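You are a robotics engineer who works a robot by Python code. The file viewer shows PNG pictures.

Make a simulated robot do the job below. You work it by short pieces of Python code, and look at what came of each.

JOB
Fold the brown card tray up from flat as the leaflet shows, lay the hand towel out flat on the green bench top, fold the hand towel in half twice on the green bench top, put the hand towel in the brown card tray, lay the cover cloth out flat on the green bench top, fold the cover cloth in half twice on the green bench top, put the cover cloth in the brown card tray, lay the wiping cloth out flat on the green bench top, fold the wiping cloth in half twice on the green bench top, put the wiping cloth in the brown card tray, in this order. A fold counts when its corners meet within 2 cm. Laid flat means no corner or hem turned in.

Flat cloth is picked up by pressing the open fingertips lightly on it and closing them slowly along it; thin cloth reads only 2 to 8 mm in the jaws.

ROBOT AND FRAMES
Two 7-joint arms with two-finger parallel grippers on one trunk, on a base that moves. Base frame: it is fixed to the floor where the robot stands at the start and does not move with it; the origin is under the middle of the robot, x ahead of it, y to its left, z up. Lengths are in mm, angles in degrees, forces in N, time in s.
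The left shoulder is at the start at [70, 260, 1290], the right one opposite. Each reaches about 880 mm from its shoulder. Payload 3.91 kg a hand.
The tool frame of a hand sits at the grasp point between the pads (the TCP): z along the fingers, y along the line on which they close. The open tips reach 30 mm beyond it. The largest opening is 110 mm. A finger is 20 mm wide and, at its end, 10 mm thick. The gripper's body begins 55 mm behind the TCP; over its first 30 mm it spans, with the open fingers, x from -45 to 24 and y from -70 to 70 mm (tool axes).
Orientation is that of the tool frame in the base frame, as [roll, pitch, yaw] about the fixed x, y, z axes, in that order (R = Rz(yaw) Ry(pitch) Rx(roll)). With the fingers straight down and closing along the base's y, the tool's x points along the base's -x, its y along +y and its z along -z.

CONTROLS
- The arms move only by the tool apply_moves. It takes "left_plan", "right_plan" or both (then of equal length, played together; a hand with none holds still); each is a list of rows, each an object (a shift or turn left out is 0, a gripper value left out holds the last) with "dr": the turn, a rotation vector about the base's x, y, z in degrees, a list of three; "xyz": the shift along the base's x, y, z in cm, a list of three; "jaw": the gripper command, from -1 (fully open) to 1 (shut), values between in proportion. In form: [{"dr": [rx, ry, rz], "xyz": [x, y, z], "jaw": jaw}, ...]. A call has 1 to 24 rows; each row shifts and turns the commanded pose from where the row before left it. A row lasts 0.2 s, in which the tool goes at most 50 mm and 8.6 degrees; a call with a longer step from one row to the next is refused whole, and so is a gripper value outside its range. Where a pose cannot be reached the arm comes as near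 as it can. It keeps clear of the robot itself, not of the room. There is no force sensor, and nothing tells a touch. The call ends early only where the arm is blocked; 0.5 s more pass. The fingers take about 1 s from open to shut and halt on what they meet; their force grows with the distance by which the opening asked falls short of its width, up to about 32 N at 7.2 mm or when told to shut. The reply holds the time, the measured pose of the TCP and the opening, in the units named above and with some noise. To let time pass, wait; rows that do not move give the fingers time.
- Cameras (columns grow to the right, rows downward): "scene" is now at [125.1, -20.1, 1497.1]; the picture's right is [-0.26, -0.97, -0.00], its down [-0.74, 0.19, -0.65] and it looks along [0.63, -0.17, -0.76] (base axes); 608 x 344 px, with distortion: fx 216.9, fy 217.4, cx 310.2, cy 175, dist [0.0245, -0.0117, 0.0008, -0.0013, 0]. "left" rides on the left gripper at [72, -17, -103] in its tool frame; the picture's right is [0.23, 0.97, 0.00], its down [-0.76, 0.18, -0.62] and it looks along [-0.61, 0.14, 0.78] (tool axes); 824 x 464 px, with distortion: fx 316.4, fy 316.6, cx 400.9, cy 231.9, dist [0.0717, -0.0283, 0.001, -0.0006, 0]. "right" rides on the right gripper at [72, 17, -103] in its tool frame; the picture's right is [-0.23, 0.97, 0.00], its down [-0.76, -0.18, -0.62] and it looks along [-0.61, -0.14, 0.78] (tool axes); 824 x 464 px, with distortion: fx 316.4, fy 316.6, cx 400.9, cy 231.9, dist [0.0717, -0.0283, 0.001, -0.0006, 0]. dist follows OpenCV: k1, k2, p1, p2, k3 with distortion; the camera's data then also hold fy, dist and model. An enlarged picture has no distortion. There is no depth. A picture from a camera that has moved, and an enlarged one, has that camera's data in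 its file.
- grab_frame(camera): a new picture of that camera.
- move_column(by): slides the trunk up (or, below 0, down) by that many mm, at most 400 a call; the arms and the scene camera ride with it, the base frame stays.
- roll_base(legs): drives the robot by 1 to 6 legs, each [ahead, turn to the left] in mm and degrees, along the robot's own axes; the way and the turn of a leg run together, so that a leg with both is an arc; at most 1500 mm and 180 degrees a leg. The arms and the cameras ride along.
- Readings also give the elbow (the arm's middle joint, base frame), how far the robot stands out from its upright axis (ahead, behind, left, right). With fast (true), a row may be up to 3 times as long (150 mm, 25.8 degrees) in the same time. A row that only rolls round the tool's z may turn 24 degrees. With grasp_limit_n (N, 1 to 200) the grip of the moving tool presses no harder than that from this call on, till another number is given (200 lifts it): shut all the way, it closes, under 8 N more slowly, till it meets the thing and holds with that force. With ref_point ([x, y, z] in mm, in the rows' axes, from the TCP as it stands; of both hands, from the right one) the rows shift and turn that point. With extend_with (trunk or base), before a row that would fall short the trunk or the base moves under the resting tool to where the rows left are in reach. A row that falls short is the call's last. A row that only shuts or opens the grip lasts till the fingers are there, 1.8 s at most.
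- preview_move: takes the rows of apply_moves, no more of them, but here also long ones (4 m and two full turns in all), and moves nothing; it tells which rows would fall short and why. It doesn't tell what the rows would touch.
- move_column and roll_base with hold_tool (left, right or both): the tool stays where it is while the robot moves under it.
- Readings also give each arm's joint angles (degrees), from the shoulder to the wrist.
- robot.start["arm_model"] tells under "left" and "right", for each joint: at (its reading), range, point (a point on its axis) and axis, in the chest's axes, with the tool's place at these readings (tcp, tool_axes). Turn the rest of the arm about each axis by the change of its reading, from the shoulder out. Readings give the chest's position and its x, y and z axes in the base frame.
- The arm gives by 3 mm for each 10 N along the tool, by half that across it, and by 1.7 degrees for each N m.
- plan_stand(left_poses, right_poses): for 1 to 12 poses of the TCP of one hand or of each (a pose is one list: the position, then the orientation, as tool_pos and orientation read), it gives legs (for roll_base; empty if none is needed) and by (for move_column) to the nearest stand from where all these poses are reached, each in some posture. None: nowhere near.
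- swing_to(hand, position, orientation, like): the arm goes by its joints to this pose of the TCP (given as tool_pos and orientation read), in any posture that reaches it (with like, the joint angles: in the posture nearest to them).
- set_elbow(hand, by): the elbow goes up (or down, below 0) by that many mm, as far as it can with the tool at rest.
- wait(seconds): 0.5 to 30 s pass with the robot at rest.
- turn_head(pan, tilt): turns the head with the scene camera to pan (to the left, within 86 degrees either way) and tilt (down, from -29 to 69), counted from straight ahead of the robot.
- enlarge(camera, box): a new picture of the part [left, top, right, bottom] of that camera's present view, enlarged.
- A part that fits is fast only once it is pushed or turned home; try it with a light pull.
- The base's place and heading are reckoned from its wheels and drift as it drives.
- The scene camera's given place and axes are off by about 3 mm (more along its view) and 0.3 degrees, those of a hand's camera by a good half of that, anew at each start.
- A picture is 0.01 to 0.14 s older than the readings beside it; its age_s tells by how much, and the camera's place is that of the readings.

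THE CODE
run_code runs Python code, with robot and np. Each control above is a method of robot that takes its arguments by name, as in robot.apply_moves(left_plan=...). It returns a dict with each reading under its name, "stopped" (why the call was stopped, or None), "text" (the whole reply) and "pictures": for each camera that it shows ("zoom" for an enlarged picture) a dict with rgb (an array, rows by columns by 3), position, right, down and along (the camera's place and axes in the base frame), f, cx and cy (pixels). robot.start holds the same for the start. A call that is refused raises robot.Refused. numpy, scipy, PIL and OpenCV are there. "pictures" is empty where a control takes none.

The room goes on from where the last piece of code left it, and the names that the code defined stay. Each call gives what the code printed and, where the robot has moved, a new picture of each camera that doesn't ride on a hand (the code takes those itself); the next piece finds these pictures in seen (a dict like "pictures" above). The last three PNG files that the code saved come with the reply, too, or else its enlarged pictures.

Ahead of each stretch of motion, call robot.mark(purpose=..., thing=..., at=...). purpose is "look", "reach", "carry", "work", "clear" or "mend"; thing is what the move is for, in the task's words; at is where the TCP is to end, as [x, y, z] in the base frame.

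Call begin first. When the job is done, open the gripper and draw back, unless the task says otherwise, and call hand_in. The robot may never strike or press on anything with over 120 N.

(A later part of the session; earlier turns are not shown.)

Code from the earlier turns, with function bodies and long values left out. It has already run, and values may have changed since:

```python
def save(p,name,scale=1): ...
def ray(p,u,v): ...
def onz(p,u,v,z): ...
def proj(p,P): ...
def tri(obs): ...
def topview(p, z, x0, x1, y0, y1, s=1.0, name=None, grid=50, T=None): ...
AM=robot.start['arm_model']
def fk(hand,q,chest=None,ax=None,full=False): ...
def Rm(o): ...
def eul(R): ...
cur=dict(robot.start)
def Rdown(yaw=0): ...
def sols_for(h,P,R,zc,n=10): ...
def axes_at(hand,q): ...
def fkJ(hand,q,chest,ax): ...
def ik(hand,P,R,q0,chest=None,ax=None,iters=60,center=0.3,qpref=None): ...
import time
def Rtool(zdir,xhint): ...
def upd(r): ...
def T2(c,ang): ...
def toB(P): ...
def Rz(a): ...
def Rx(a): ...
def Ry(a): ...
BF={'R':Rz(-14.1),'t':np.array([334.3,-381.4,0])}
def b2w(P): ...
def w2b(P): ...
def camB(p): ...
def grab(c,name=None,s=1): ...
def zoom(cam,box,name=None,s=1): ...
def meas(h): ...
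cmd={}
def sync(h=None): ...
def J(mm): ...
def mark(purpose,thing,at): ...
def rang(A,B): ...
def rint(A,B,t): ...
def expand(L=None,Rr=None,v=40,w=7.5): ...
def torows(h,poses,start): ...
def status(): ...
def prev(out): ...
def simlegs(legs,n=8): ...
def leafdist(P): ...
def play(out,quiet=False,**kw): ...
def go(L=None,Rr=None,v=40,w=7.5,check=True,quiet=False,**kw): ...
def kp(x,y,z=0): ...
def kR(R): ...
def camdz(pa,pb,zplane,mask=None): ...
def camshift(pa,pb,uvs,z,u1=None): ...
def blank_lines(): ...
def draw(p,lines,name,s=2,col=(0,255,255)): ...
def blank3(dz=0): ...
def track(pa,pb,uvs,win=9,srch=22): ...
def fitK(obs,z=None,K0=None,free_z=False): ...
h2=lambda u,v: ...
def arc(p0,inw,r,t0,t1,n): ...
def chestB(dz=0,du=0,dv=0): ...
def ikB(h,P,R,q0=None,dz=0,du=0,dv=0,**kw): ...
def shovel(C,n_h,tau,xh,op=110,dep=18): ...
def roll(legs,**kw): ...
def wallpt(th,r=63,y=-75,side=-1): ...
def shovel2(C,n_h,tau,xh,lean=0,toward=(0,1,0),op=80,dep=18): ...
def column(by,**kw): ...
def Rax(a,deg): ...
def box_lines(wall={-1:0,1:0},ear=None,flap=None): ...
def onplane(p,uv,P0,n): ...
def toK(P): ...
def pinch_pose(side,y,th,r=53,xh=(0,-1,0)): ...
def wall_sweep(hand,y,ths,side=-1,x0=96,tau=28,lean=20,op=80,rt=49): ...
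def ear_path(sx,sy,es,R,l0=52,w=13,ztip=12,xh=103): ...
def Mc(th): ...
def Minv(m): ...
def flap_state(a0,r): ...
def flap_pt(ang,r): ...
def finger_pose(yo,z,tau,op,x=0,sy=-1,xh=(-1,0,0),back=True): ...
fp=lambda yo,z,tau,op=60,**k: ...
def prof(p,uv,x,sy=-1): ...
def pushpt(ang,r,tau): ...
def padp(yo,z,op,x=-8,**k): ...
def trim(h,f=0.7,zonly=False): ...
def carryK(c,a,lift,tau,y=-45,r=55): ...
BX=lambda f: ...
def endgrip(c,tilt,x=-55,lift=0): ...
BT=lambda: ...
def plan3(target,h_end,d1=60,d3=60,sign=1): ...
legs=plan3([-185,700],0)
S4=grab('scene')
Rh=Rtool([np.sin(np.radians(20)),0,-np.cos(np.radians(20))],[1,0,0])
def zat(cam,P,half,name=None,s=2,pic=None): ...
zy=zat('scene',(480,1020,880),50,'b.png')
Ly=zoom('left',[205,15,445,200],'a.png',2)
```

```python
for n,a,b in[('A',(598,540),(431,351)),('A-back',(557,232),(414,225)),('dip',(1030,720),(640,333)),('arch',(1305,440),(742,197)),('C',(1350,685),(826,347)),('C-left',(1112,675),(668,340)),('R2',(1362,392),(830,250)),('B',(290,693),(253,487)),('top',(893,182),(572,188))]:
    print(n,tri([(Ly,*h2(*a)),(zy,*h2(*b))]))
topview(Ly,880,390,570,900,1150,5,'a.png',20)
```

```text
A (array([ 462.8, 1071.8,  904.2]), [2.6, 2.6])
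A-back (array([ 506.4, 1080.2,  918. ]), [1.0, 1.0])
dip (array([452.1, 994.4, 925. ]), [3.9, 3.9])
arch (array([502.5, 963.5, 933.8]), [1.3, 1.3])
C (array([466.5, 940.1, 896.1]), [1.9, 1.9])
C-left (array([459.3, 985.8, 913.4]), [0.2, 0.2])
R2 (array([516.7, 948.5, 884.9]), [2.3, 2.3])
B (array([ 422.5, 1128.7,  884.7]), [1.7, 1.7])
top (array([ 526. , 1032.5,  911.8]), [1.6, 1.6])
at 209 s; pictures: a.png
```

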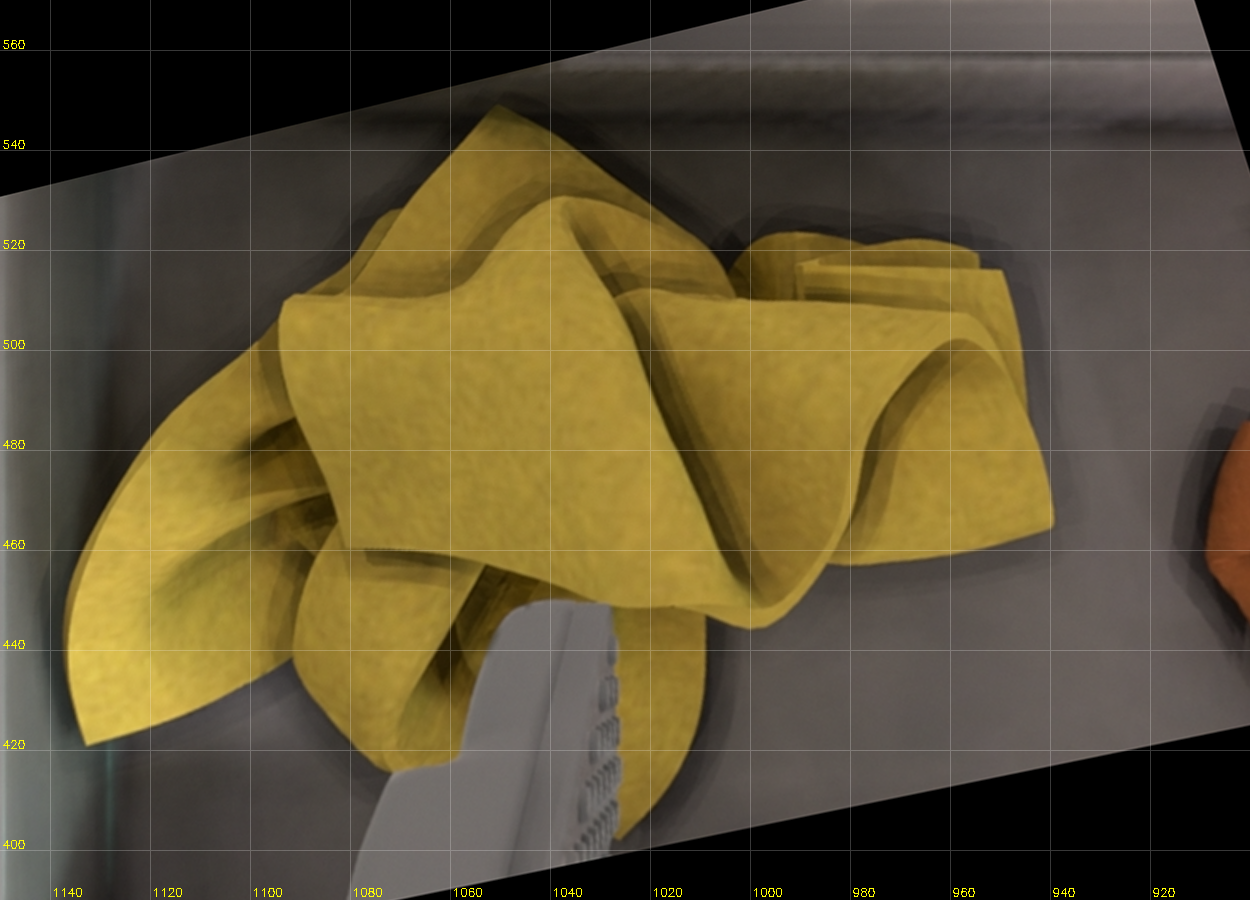

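```python
def tool(dirdeg,tilt,camside=1):
    """fingers tilt toward azimuth dirdeg; closing line level; camera on the far (+1) or near (-1) side of that azimuth"""
    a=np.radians(dirdeg); t=np.radians(tilt); d=np.array([np.cos(a),np.sin(a),0])
    z=d*np.sin(t)+np.array([0,0,-np.cos(t)]); x=camside*(d*np.cos(t)+np.array([0,0,np.sin(t)]))
    return np.c_[x,np.cross(z,x),z]
def tip(T,R,**k): return dict(p=np.array(T,float)-R[:,2]*30,R=R,**k)
Rg=tool(49,22); Tg=np.array([474,951,884.])
mark('reach','hand towel',tip(Tg,Rg)['p'])
column(-70); sync()
go(L=[tip(Tg-Rg[:,2]*48,Rg,j=J(62))])
La=grab('left')
def fingers(T,R,op):
    out=[]
    for s in(1,-1):
        out.append([T+R@np.array([x,s*(op/2+y),0]) for x,y in[(-10,0),(10,0),(10,10),(-10,10),(-10,0)]])
    return out
Lz=zoom('left',[270,30,560,230]); draw(Lz,fingers(Tg,Rg,62)+fingers(Tg-Rg[:,2]*16,Rg,62),'l.png')
```

```text
None [-869.0, 71.0]
left at [455.2 928.3 955.7] err [ 0.3 -0.7 -0.6] ang 0.4 open 62.1 q [83, 16, -111, 67, -71, -19, 14] elb [ 258. 1021. 1306.]
right at [ 247.2  512.7 1111.6] err [ 1.1 -1.6 -0.3] ang 0.0 open 31.7 q [105, 29, -108, 128, -69, -3, 96] elb [ 207.  266. 1437.]
at 213 s; pictures: scene, l.png
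```

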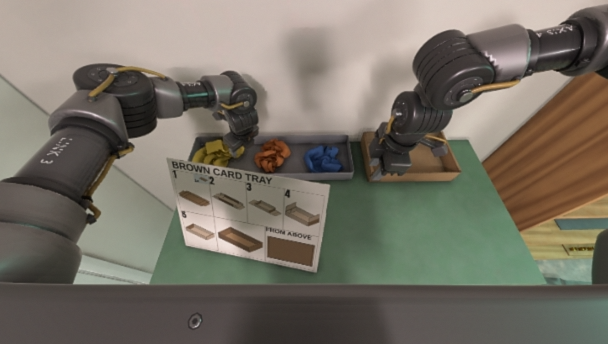

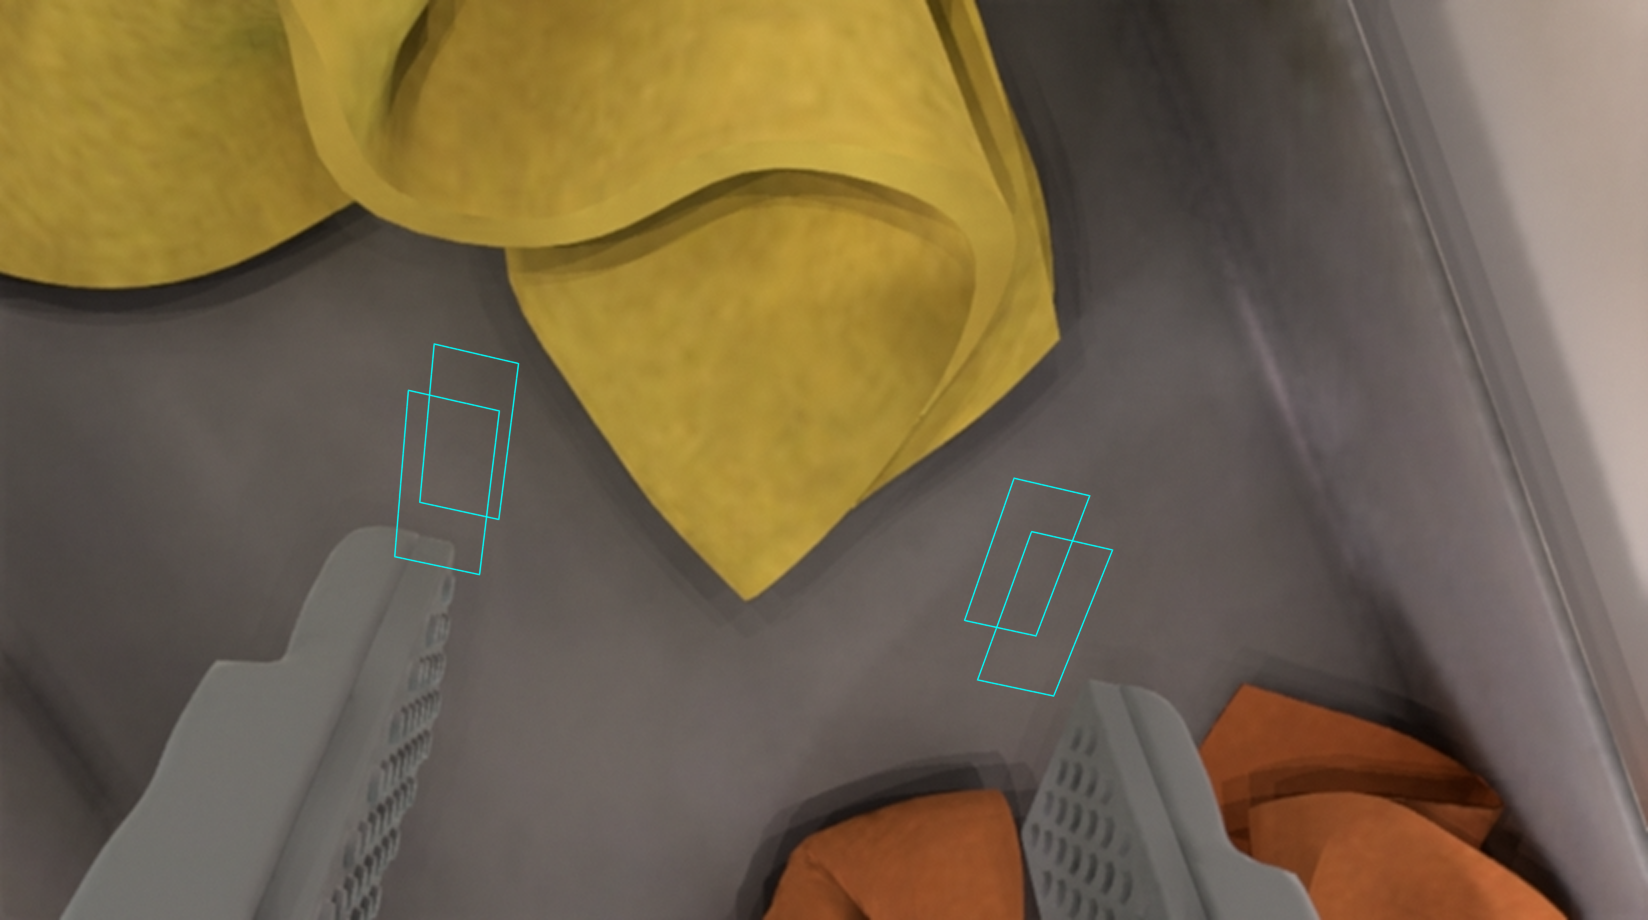

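```python
C_,res=tri([(Ly,*h2(1350,685)),(Lz,*h2(747,600))]); print(C_,res)
print('R2',tri([(Ly,*h2(1362,392)),(Lz,*h2(1058,340))]))
d=np.array([np.cos(np.radians(49)),np.sin(np.radians(49)),0])
Pc=C_+d*15+np.array([0,0,1]); Tg=Pc+Rg[:,2]*14; print(Tg)
go(L=[tip(Tg-Rg[:,2]*25,Rg),tip(Tg,Rg,v=12)],quiet=True)
Lz=zoom('left',[270,30,560,230],'a.png',1)
go(L=[dict(j=J(30),ramp=True,n=3),dict(j=1,ramp=True,n=3),dict(j=1)])
Lz=zoom('left',[270,30,560,230],'l.png',1)
```

```text
[466.4 943.2 906. ] [0.5, 0.5]
R2 (array([515.6, 949.9, 885.5]), [0.7, 0.7])
[479.7 958.4 894. ]
left at [471.5 951.1 920.6] err [-0.8  1.2 -1.2] ang 0.3 open 4.2 q [79, 15, -113, 58, -65, -17, 6] elb [ 257. 1016. 1281.]
right at [ 246.2  515.2 1111.8] err [ 0.2  1.  -0.1] ang 0.0 open 31.7 q [105, 29, -108, 128, -69, -3, 96] elb [ 207.  266. 1437.]
at 222 s; pictures: scene, a.png, l.png
```

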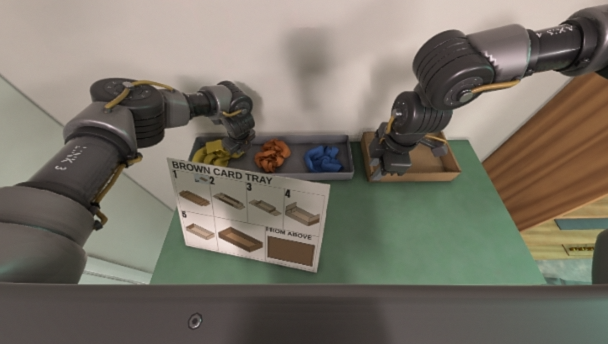

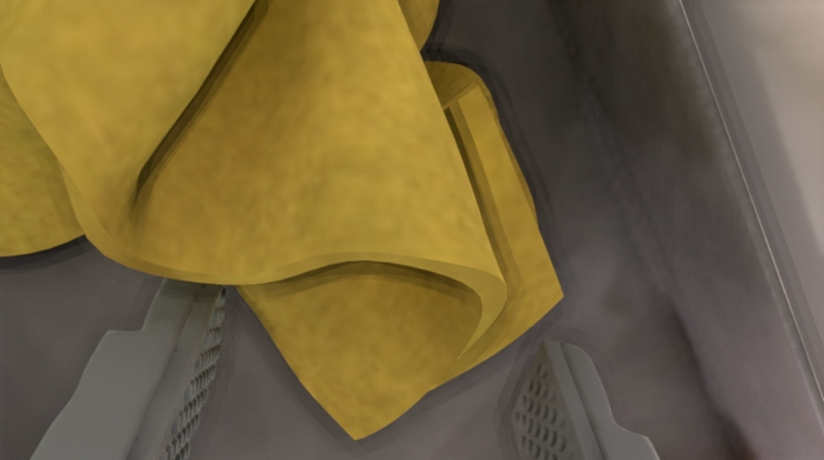

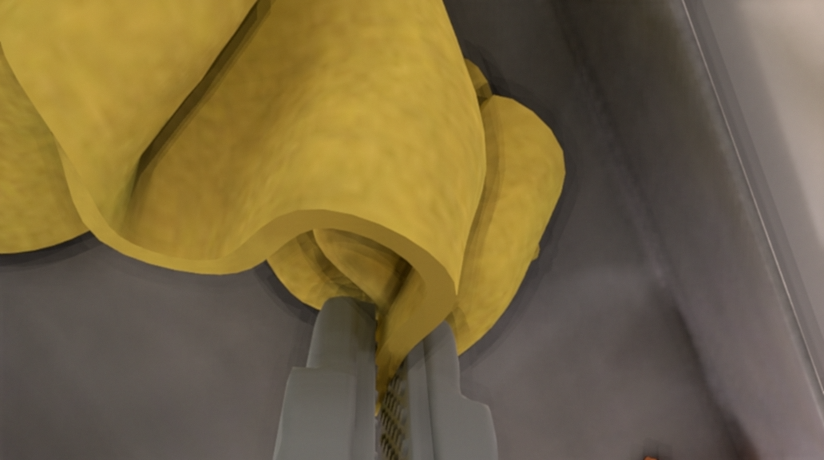

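```python
mark('carry','hand towel',[450,940,1330])
go(L=[dict(d=[0,0,40],v=15),dict(p=[465,950,1120],R=tool(35,30),v=30),dict(p=[455,945,1260],R=tool(10,45),v=30)],quiet=True)
column(68); sync(); status()
S5=grab('scene','s.png',2)
Ra=grab('right','r.png')
```

```text
None [-937.0, 3.0]
left at [ 455.2  944.3 1325.9] err [0. 0. 0.] ang 0.0 open 3.8 q [120, 32, -115, 110, -71, -24, -4] elb [ 192. 1121. 1584.]
right at [ 245.7  514.9 1179.1] err [0. 0. 0.] ang 0.0 open 31.7 q [105, 29, -108, 129, -68, -4, 96] elb [ 210.  261. 1512.]
at 227 s; pictures: scene, s.png, r.png
```

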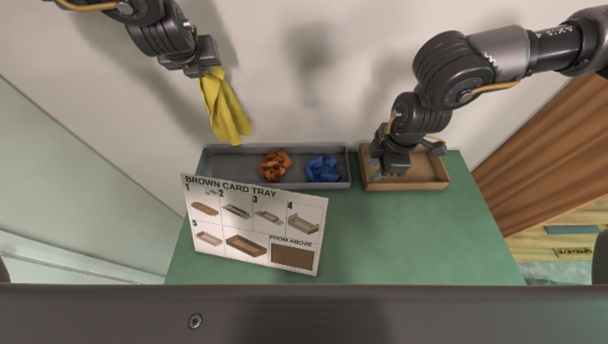

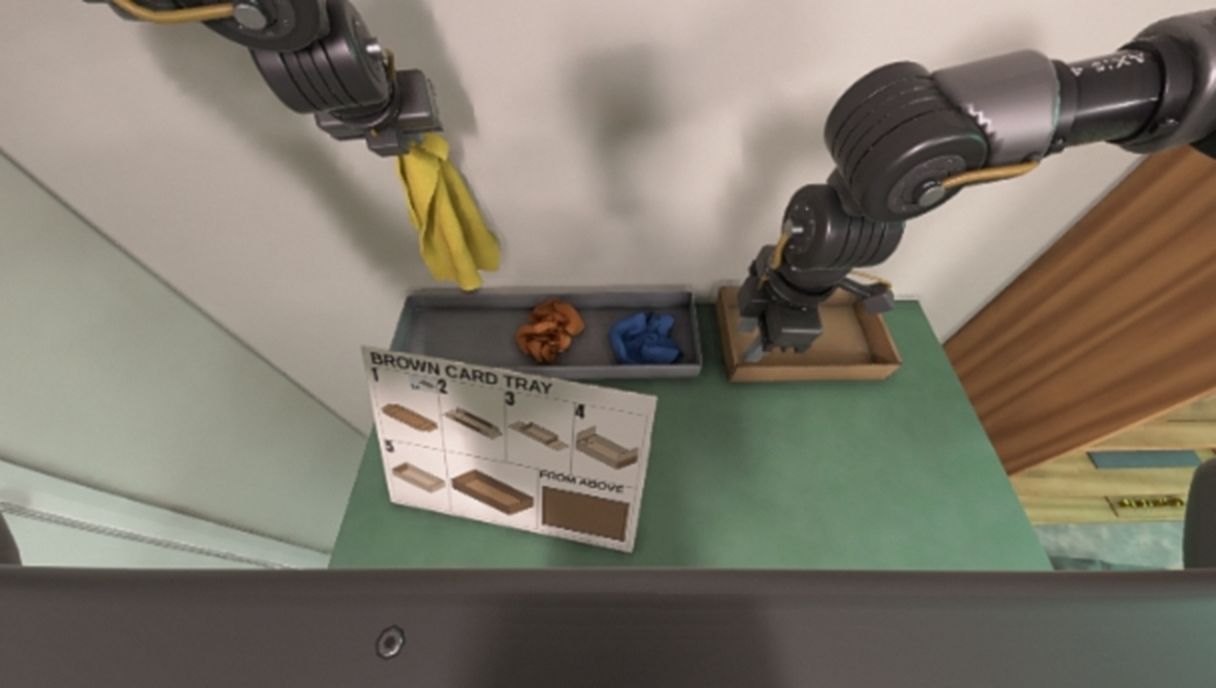

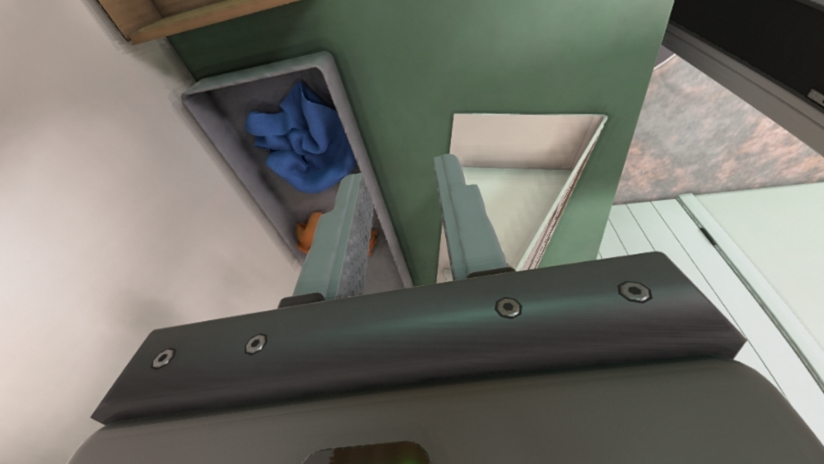

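```python
status()
p=grab('scene','s.png',2)
pr=grab('right','r.png',1)
pl=grab('left','l.png',1)
import inspect
```

```text
left at [ 455.2  944.3 1325.9] err [0. 0. 0.] ang 0.0 open 3.8 q [120, 32, -115, 110, -71, -24, -4] elb [ 192. 1121. 1584.]
right at [ 245.7  514.9 1179.1] err [0. 0. 0.] ang 0.0 open 31.7 q [105, 29, -108, 129, -68, -4, 96] elb [ 210.  261. 1512.]
at 229 s; pictures: s.png, r.png, l.png
```

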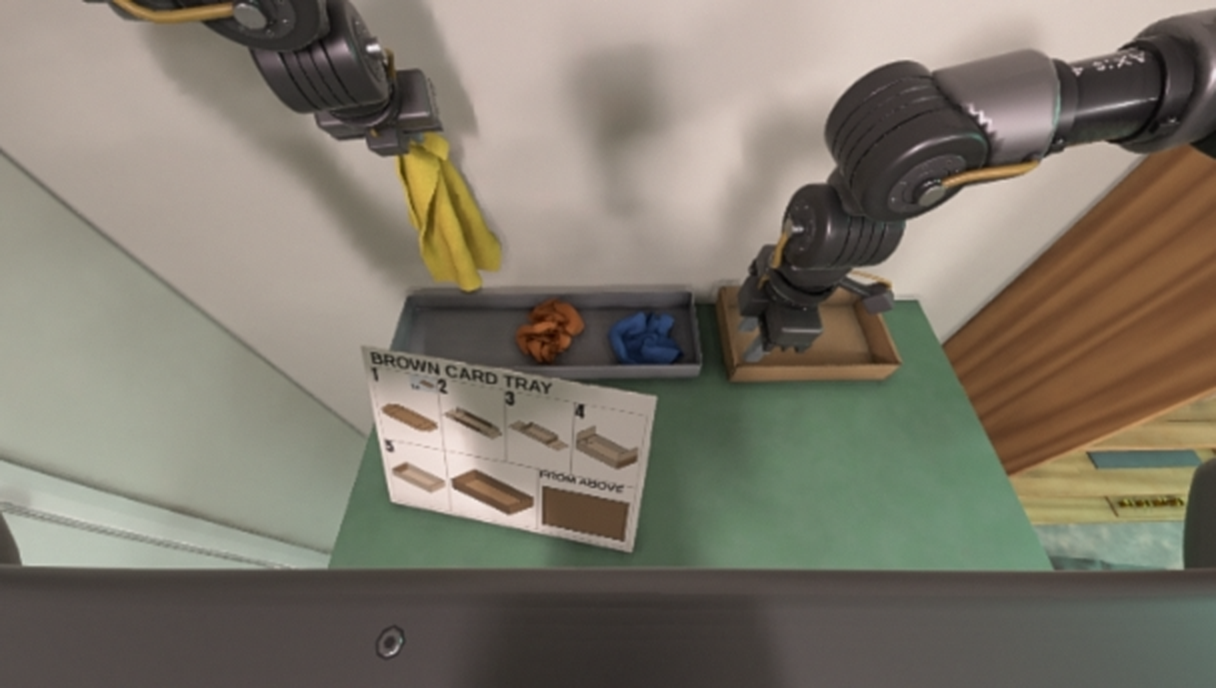

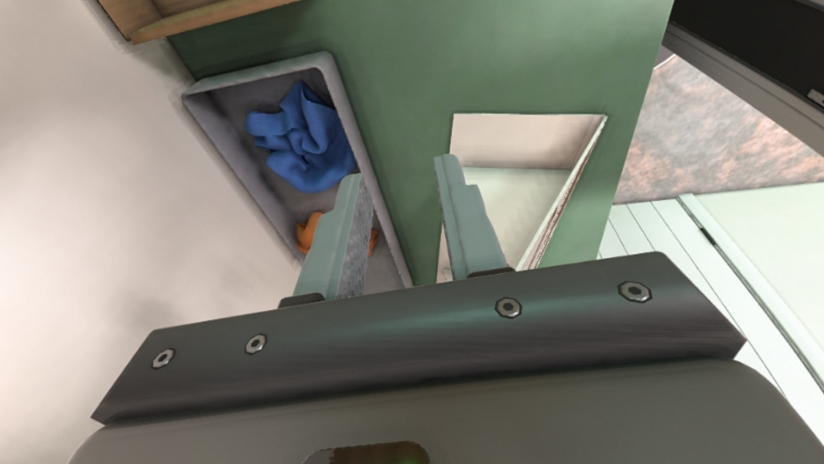

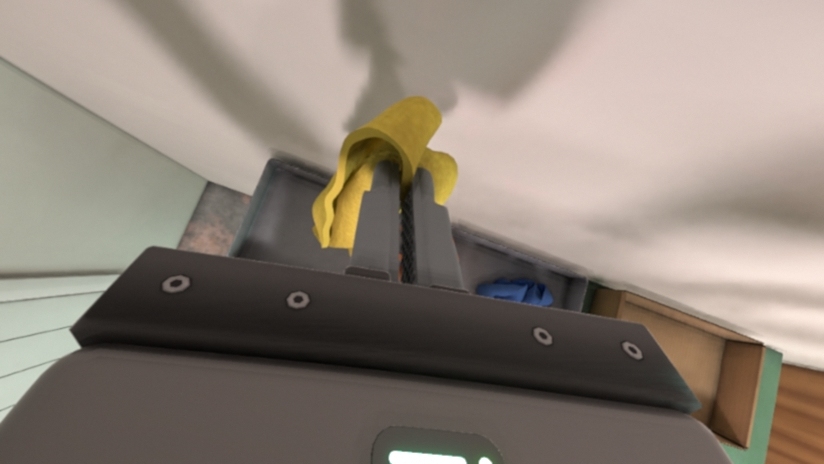

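```python
z=zoom('scene',[160,55,330,151],'z.png',2)
print(z['rgb'].shape)
for px in [(470,292),(499,268),(432,135),(402,155)]:
    print(px,[np.round(onplane(p,*h2(*px),[uu,0,0],[1,0,0])) for uu in (440,480,520)])
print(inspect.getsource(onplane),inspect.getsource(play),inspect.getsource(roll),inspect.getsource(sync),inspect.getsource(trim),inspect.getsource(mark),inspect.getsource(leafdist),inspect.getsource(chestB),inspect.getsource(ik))
import time; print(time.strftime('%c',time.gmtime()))
```

```text
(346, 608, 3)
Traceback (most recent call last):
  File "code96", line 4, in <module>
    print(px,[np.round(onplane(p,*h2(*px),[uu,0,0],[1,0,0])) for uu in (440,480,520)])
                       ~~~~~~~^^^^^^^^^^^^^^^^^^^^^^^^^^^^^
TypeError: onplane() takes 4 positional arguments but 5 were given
at 229 s; pictures: z.png
```

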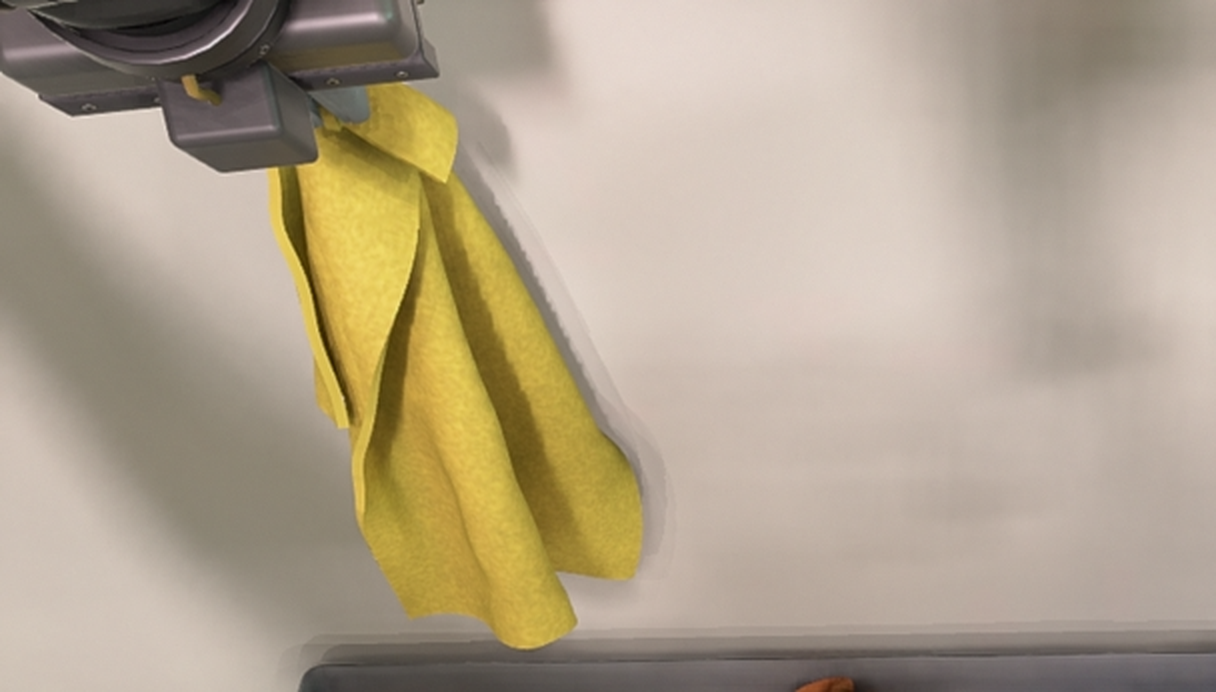

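```python
z2=zoom('scene',[188,56,240,86],'z2.png',2)
zl=zoom('left',[260,70,560,280],'zl.png',1.5)
```

```text
at 229 s; pictures: z2.png, zl.png
```

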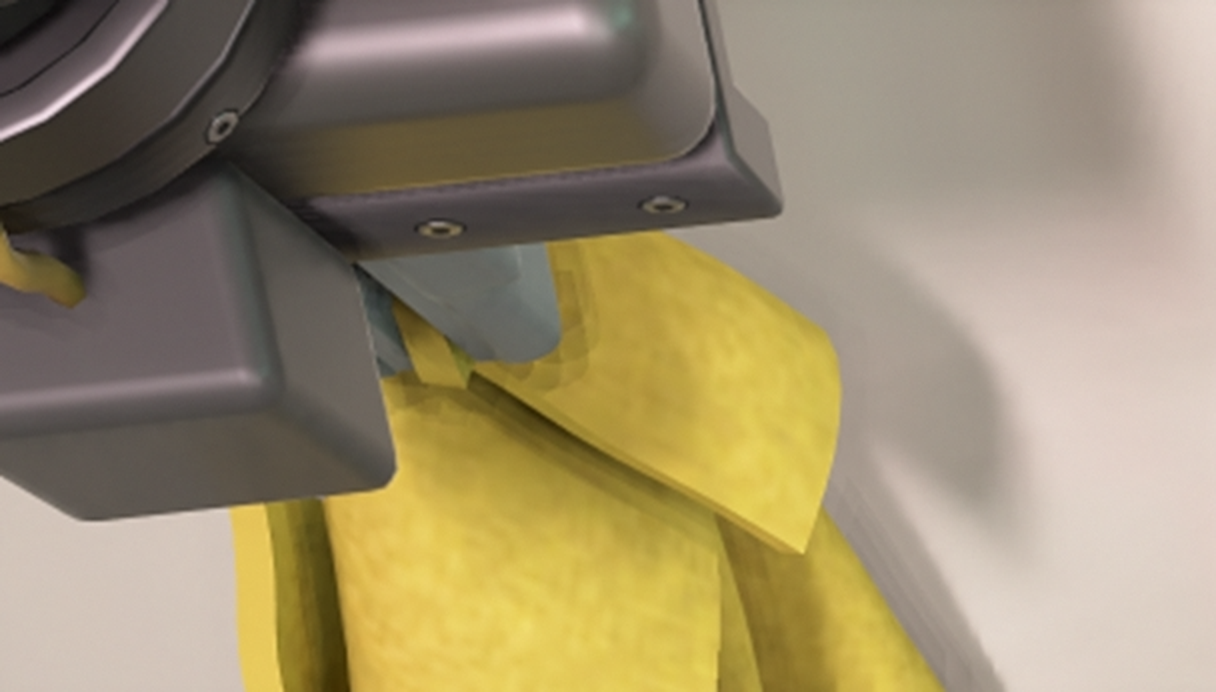

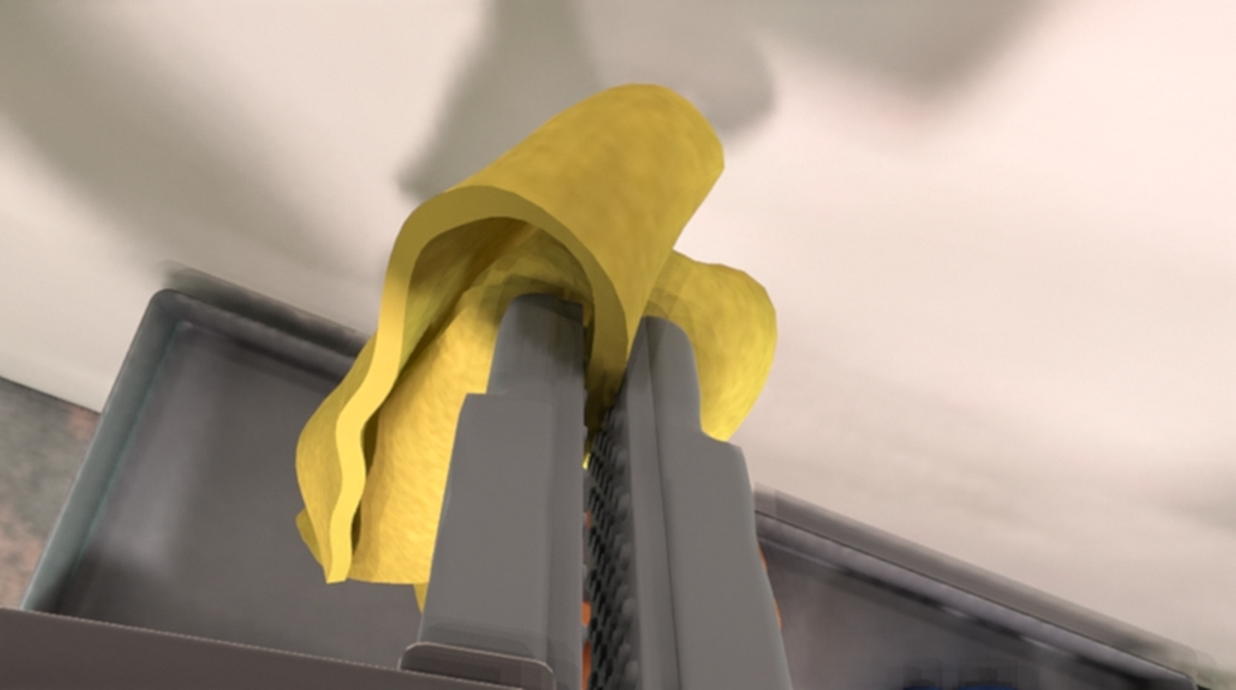

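```python
hz=lambda u,v,s:((u+.5)/s-.5,(v+.5)/s-.5)
print(tri([(z,*hz(343,428,2)),(zl,*hz(337,581,1.5))]))
for px in [(412,616),(525,648),(635,577),(362,520),(447,182)]:
    print(px,[np.round(onplane(z,hz(*px,2),[uu,0,0],[1,0,0])) for uu in (440,480,520,560)])
print(cmd['left'][0]+cmd['left'][1][:,2]*30)
print(cur['robot x, y, heading'],w2b(cur['chest position']),[k for k in cur])
```

```text
(array([ 436.8,  977.8, 1185.9]), [1.6, 1.6])
(412, 616) [array([ 440.,  990., 1070.]), array([ 480., 1013., 1026.]), array([ 520., 1037.,  982.]), array([ 560., 1061.,  938.])]
(525, 648) [array([ 440.,  944., 1046.]), array([ 480.,  964., 1000.]), array([520., 984., 954.]), array([ 560., 1004.,  909.])]
(635, 577) [array([ 440.,  879., 1094.]), array([ 480.,  894., 1052.]), array([ 520.,  909., 1010.]), array([560., 924., 968.])]
(362, 520) [array([ 440.,  989., 1132.]), array([ 480., 1013., 1093.]), array([ 520., 1037., 1054.]), array([ 560., 1060., 1015.])]
(447, 182) [array([ 440.,  899., 1293.]), array([ 480.,  915., 1267.]), array([ 520.,  932., 1241.]), array([ 560.,  948., 1215.])]
[ 476.   948.  1304.6]
[319.5, 337.3, -15.6] [-186.1  693.2 1427.3] ['stopped', 'text', 'time_s', 'left_tool_pos', 'left_orientation', 'left_opening', 'left_joint angles', 'left_elbow', 'right_tool_pos', 'right_orientation', 'right_opening', 'right_joint angles', 'right_elbow', 'trunk travel left (down, up)', 'robot x, y, heading', 'stands out', 'chest position', 'chest axes', 'head pan, tilt', 'pictures', 'arm_model', "left joints allow a turn about the tool's z of", "right joints allow a turn about the tool's z of"]
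at 229 s; pictures: none, as the robot has not moved
```

```python
legs=plan3(np.array([-240,385]),0,d1=20,d3=20); print(legs)
S=simlegs(legs); print(len(S),S[-1])
x,y,h=cur['robot x, y, heading']; p0=w2b([x,y,0])[:2]; h0=h+14.1
def rel(P): return Rz(-h0)[:2,:2]@(np.array(P[:2])-p0)
Lt=np.array([380,735,1326.])
q,e,pts=ikB('left',Lt,tool(0,45)); print(q.round(),e,pts[3].round())
for name,P in dict(Ltcp=Lt,towelfar=Lt+[110,0,0],towelL=Lt+[0,70,0],Lelb=pts[3],Rtcp=cmd['right'][0],Relb=w2b(cur['right_elbow'])).items():
    tr=np.array([p+Rz(h)[:2,:2]@rel(P) for p,h in S])
    ds=np.hypot(np.maximum(204-tr[:,0],0),np.maximum(tr[:,1]+184,0))
    print(name,'umax %.0f'%tr[:,0].max(),'vmin %.0f'%tr[:,1].min(),'shelf %.0f'%ds.min(),'leaf %.0f'%leafdist(np.c_[tr,np.full(len(tr),1100)]).min(),tr[-1].round())
print(cur['stands out'])
```

```text
[[20, -102.8], [290.0, 0], [20, 104.3]]
24 (array([-239.9,  384.8]), 1.580957587066223e-13)
[ 127.    2. -116.  114.  -70.  -18.   22.] 2.9120907168199226e-13 [ 202.  930. 1643.]
Ltcp umax 377 vmin -173 shelf 170 leaf 187 [328. 441.]
towelfar umax 485 vmin -283 shelf 74 leaf 297 [438. 444.]
towelL umax 393 vmin -181 shelf 153 leaf 181 [326. 511.]
Lelb umax 271 vmin -35 shelf 285 leaf 16 [145. 632.]
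Rtcp umax 200 vmin -78 shelf 260 leaf 211 [200. 218.]
Relb umax 170 vmin -199 shelf 151 leaf 458 [170. -37.]
[665.0, 284.0, 513.0, 491.0]
at 229 s; pictures: none, as the robot has not moved
```

```python
mark('carry','hand towel',[328,441,1326])
go(L=[dict(p=[425,900,1326],v=30),dict(p=Lt,R=tool(0,45),v=40)])
roll(legs); sync(); status()
p=grab('scene','s.png',2)
pl=grab('left','l.png',1)
pr=grab('right','r.png',1)
```

```text
left at [ 378.3  733.9 1323.5] err [-1.7 -1.1 -2.5] ang 0.3 open 3.8 q [127, 1, -117, 114, -68, -18, 22] elb [ 199.  926. 1650.]
right at [ 245.8  515.2 1179.6] err [0.1 0.3 0.5] ang 0.0 open 31.7 q [105, 29, -108, 128, -68, -4, 96] elb [ 210.  261. 1512.]
None [196.2, 40.0, -11.3] [-239.5  374.4 1427.5]
left at [ 321.7  454.3 1324.5] err [0. 0. 0.] ang 0.0 open 3.0 q [127, 1, -117, 114, -69, -18, 22] elb [ 132.  637. 1645.]
right at [ 204.9  226.6 1180.1] err [0. 0. 0.] ang 0.0 open 31.7 q [105, 29, -108, 128, -69, -4, 96] elb [ 183.  -26. 1506.]
at 244 s; pictures: scene, s.png, l.png, r.png
```

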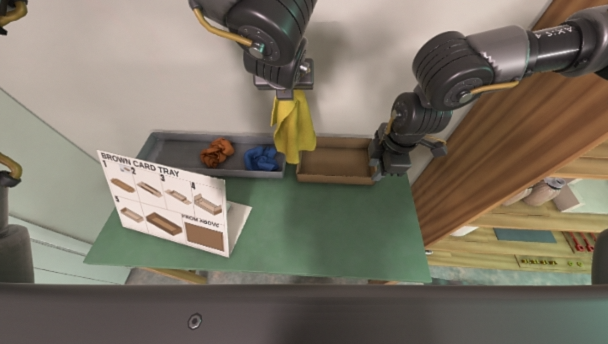

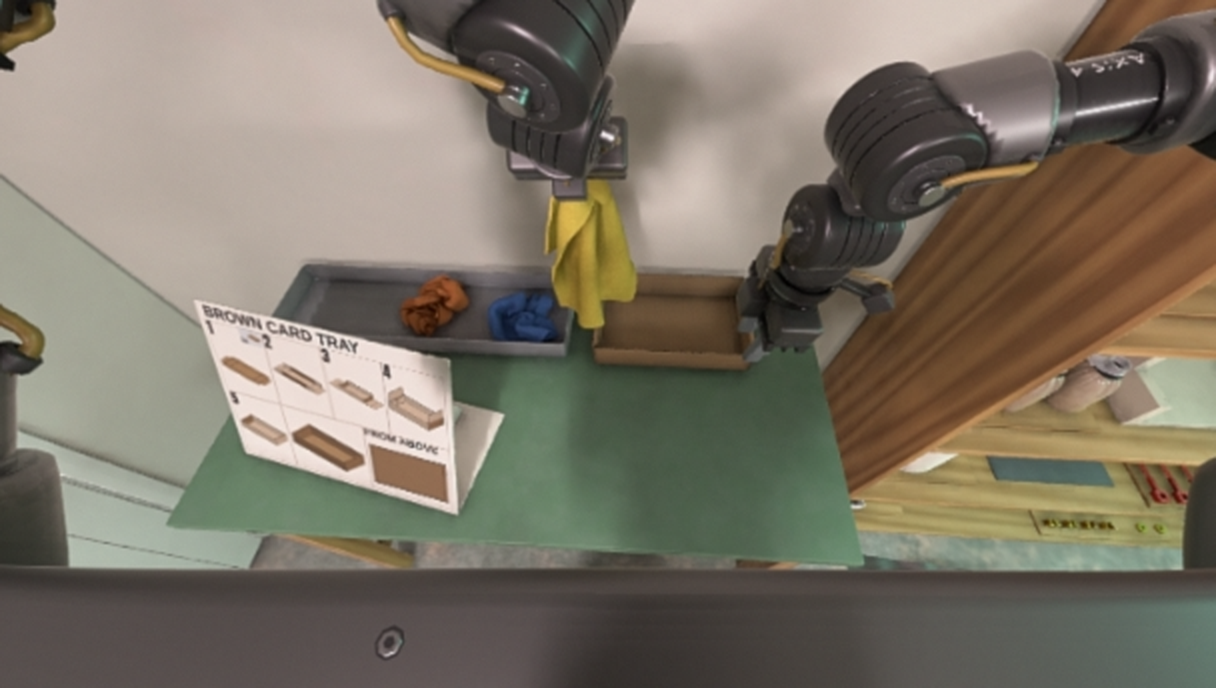

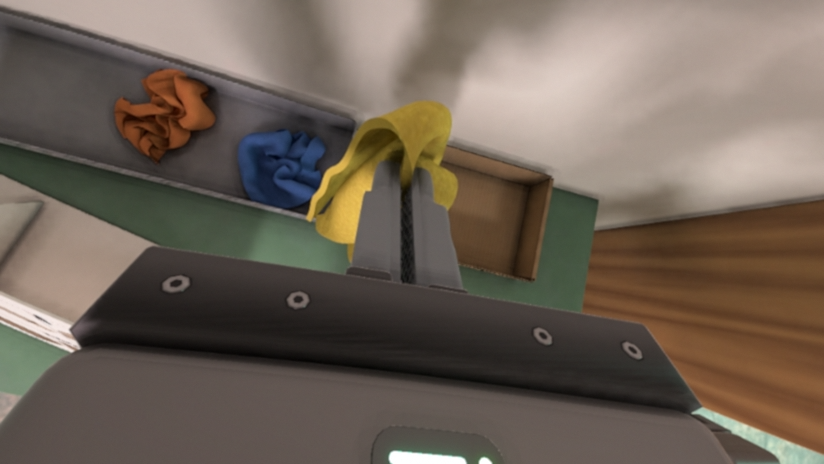

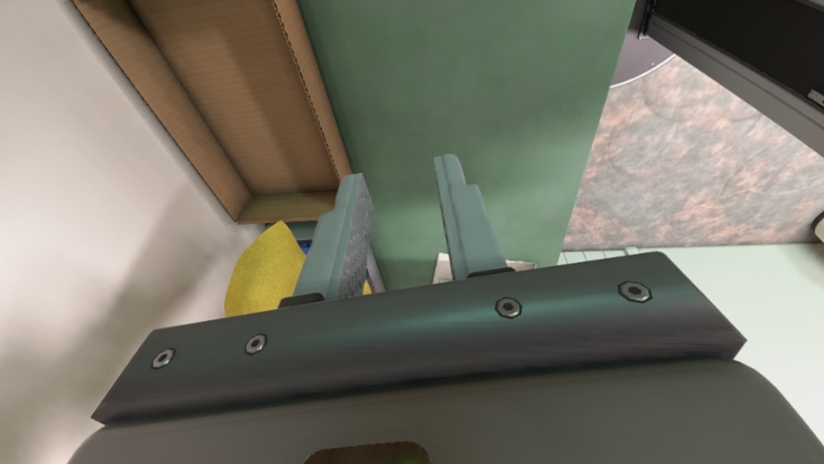

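```python
for px,zz in [((167,526),853),((863,565),853),((458,513),853),((504,413),853),((597,347),919),((747,352),919)]:
    print(px,onz(p,*h2(*px),zz).round())
z=zoom('scene',[228,80,368,170],'z.png',2)
zr=zoom('right',[180,180,420,330],'zr.png',1.2)
zl=zoom('left',[260,70,560,280],'zl.png',1.2)
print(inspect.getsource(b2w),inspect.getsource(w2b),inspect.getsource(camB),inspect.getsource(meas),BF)
```

```text
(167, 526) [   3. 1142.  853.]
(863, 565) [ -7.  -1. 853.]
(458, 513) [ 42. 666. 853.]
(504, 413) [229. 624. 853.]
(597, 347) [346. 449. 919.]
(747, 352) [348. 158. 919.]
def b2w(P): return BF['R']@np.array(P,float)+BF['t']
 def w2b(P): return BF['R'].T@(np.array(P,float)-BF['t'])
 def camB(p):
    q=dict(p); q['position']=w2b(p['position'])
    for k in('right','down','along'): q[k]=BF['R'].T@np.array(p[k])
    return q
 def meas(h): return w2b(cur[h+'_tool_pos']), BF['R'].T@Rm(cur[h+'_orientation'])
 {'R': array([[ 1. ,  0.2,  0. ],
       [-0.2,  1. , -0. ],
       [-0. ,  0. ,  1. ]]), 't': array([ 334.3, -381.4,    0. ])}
at 247 s; pictures: z.png, zr.png, zl.png
```

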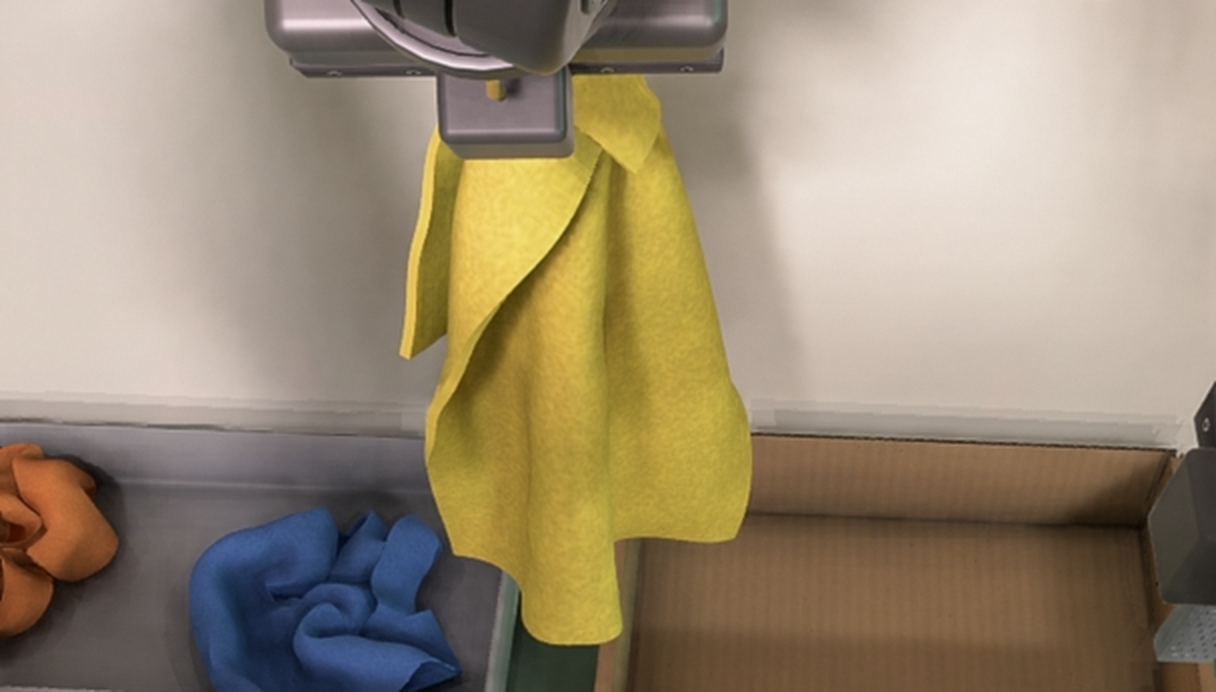

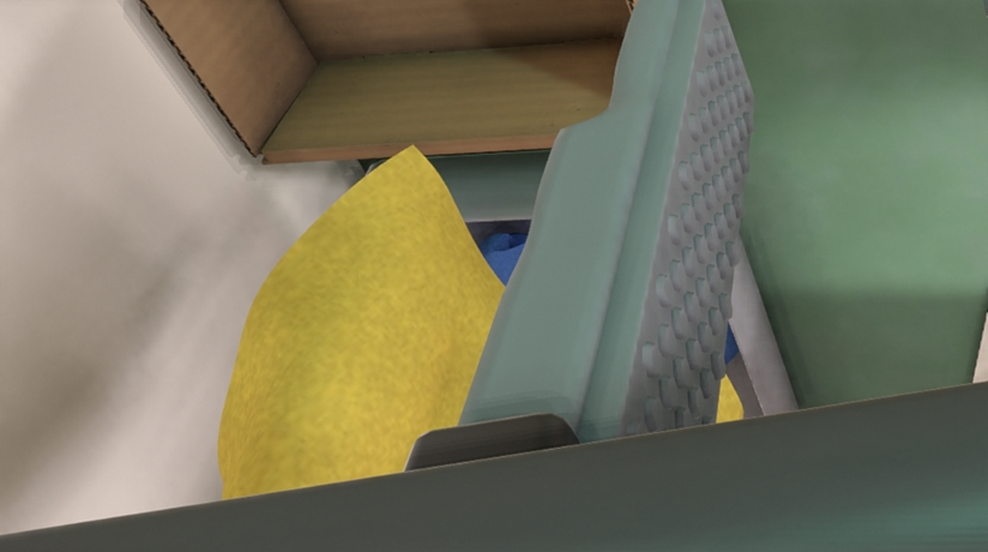

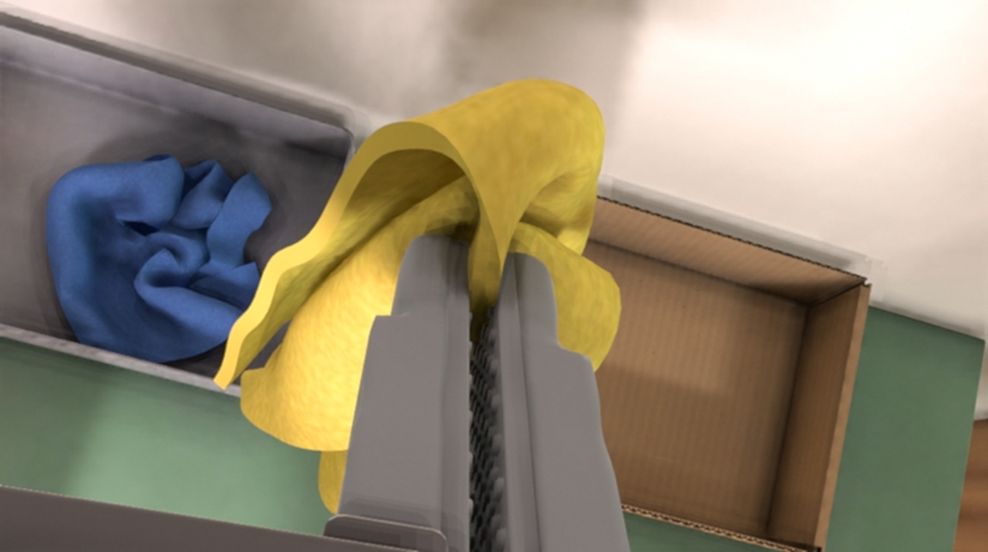

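```python
print('A',tri([(z,*hz(406,358,2)),(zl,*hz(221,388,1.2))]))
print('C',tri([(z,*hz(735,540,2)),(zr,*hz(414,146,1.2))]))
print('B',tri([(z,*hz(455,555,2)),(zl,*hz(243,370,1.2))]))
print('Bbend',tri([(z,*hz(428,415,2)),(zl,*hz(243,370,1.2))]))
print('lobe',tri([(z,*hz(580,644,2)),(zl,*hz(345,520,1.2))]))
def epi(p1,uv1,p2,s2,ts):
    o,d=ray(p1,*uv1)
    for t in ts:
        P=o+d*t; print(t,P.round(),((proj(p2,P)[0]+.5)*s2-.5).round())
epi(z,hz(455,555,2),zl,1.2,range(640,820,20))
print(cmd['left'][0]+cmd['left'][1][:,2]*30,z['position'])
```

```text
A (array([ 325.9,  511.1, 1184.5]), [1.2, 1.2])
C (array([404.3, 388.3, 992.9]), [0.8, 0.8])
B (array([ 353.1,  521.3, 1036.2]), [7.6, 7.6])
Bbend (array([ 338.8,  511.6, 1141.1]), [2.1, 2.1])
lobe (array([ 295.2,  457.8, 1050. ]), [6.4, 6.4])
640 [ 275.  492. 1134.] [259. 557.]
660 [ 287.  495. 1119.] [262. 521.]
680 [ 299.  499. 1103.] [265. 488.]
700 [ 312.  502. 1088.] [268. 459.]
720 [ 324.  505. 1073.] [270. 432.]
740 [ 336.  509. 1057.] [272. 407.]
760 [ 349.  512. 1042.] [274. 384.]
780 [ 361.  516. 1026.] [276. 363.]
800 [ 373.  519. 1011.] [278. 344.]
[ 342.9  455.8 1303.3] [-119.2  381.4 1626.2]
at 247 s; pictures: none, as the robot has not moved
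```

```python
print(AM['left']['range'],AM['right']['range'])
print(fk('right',cur['right_joint angles'],*chestB(),True)[2].round())
def tryik(h,P,R,dz=0,q0=None,**k):
    q,e,pts=ikB(h,P,R,q0=q0,dz=dz,**k); rg=np.array(AM[h]['range']); m=np.minimum(q-rg[:,0],rg[:,1]-q).min()
    return 'e%.0f m%.0f q%s elb%s'%(e,m,q.round().astype(int).tolist(),pts[3].round().astype(int).tolist())
for dz in (0,-110):
    print('dz',dz)
    for P in ([230,470,1330],[280,450,1330],[230,470,1280]):
        for t in (20,35): print(' L',P,t,tryik('left',P,tool(-90,t,-1),dz))
    for az in (0,30,60,90):
        for t in (70,90): print(' R',az,t,tryik('right',[220,420,1040],tool(az,t),dz))
```

```text
[[-66.0, 170.0], [-23.0, 147.0], [-147.0, 147.0], [2.0, 144.0], [-84.0, 84.0], [-115.0, 115.0], [-172.0, 172.0]] [[-66.0, 170.0], [-23.0, 147.0], [-147.0, 147.0], [2.0, 144.0], [-84.0, 84.0], [-115.0, 115.0], [-172.0, 172.0]]
[[-161.  190. 1428.]
 [-158.  118. 1428.]
 [ -60.   67. 1453.]
 [ 184.  -26. 1508.]
 [ 179.  199. 1444.]
 [ 183.  206. 1367.]
 [ 189.  212. 1313.]]
dz 0
 L [230, 470, 1330] 20 e0 m23 q[118, 25, -100, 111, -61, 25, 92] elb[130, 784, 1588]
 L [230, 470, 1330] 35 e0 m28 q[107, 34, -91, 115, -56, 21, 89] elb[124, 840, 1526]
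 L [280, 450, 1330] 20 e0 m23 q[117, 19, -103, 98, -61, 28, 85] elb[145, 747, 1587]
 L [280, 450, 1330] 35 e0 m28 q[107, 28, -93, 102, -56, 24, 83] elb[144, 805, 1529]
 L [230, 470, 1280] 20 e0 m24 q[111, 25, -100, 113, -60, 18, 91] elb[145, 786, 1552]
 L [230, 470, 1280] 35 e0 m29 q[101, 35, -91, 115, -55, 15, 86] elb[133, 842, 1489]
 R 0 70 e16 m0 q[44, 0, -89, 96, -73, -115, -18] elb[102, 164, 1155]
 R 0 90 e395 m0 q[24, -23, -147, 2, -84, -115, 124] elb[-52, 287, 1104]
 R 30 70 e0 m6 q[79, -13, -141, 107, -65, -94, 19] elb[189, 241, 1335]
 R 30 90 e412 m0 q[22, -23, -147, 2, -84, -115, 124] elb[-64, 286, 1100]
 R 60 70 e287 m0 q[83, -23, -147, 102, -84, -115, 88] elb[171, 297, 1362]
 R 60 90 e176 m0 q[72, -20, -147, 90, -84, -115, 68] elb[159, 280, 1296]
 R 90 70 e0 m40 q[51, 30, -88, 95, -16, 10, -132] elb[118, -30, 1212]
 R 90 90 e410 m0 q[67, -23, -147, 74, -84, -115, 103] elb[139, 295, 1270]
dz -110
 L [230, 470, 1330] 20 e0 m21 q[131, 23, -101, 103, -63, 41, 90] elb[88, 771, 1550]
 L [230, 470, 1330] 35 e0 m26 q[121, 33, -90, 107, -58, 35, 93] elb[98, 829, 1490]
 L [280, 450, 1330] 20 e0 m21 q[130, 16, -105, 89, -63, 44, 83] elb[105, 727, 1550]
 L [280, 450, 1330] 35 e0 m26 q[120, 26, -94, 95, -58, 38, 86] elb[117, 791, 1495]
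 L [230, 470, 1280] 20 e0 m22 q[125, 24, -100, 107, -62, 33, 92] elb[108, 779, 1519]
 L [230, 470, 1280] 35 e0 m27 q[115, 34, -90, 112, -57, 29, 92] elb[111, 836, 1457]
 R 0 70 e312 m0 q[98, -23, -147, 116, -84, -25, 109] elb[176, 297, 1341]
 R 0 90 e503 m0 q[75, -23, -147, 85, -84, -19, 120] elb[159, 296, 1207]
 R 30 70 e498 m0 q[92, -23, -147, 123, -84, -44, 140] elb[177, 297, 1305]
 R 30 90 e674 m0 q[32, -23, -147, 28, -84, -91, 155] elb[-6, 289, 1014]
 R 60 70 e196 m0 q[101, -23, -147, 121, -84, -112, 81] elb[175, 297, 1357]
 R 60 90 e77 m0 q[89, -16, -147, 113, -84, -115, 54] elb[194, 257, 1284]
 R 90 70 e0 m35 q[53, 32, -72, 109, -31, 1, -123] elb[124, -45, 1123]
 R 90 90 e312 m0 q[89, -23, -147, 100, -84, -115, 93] elb[175, 297, 1283]
at 247 s; pictures: none, as the robot has not moved
```

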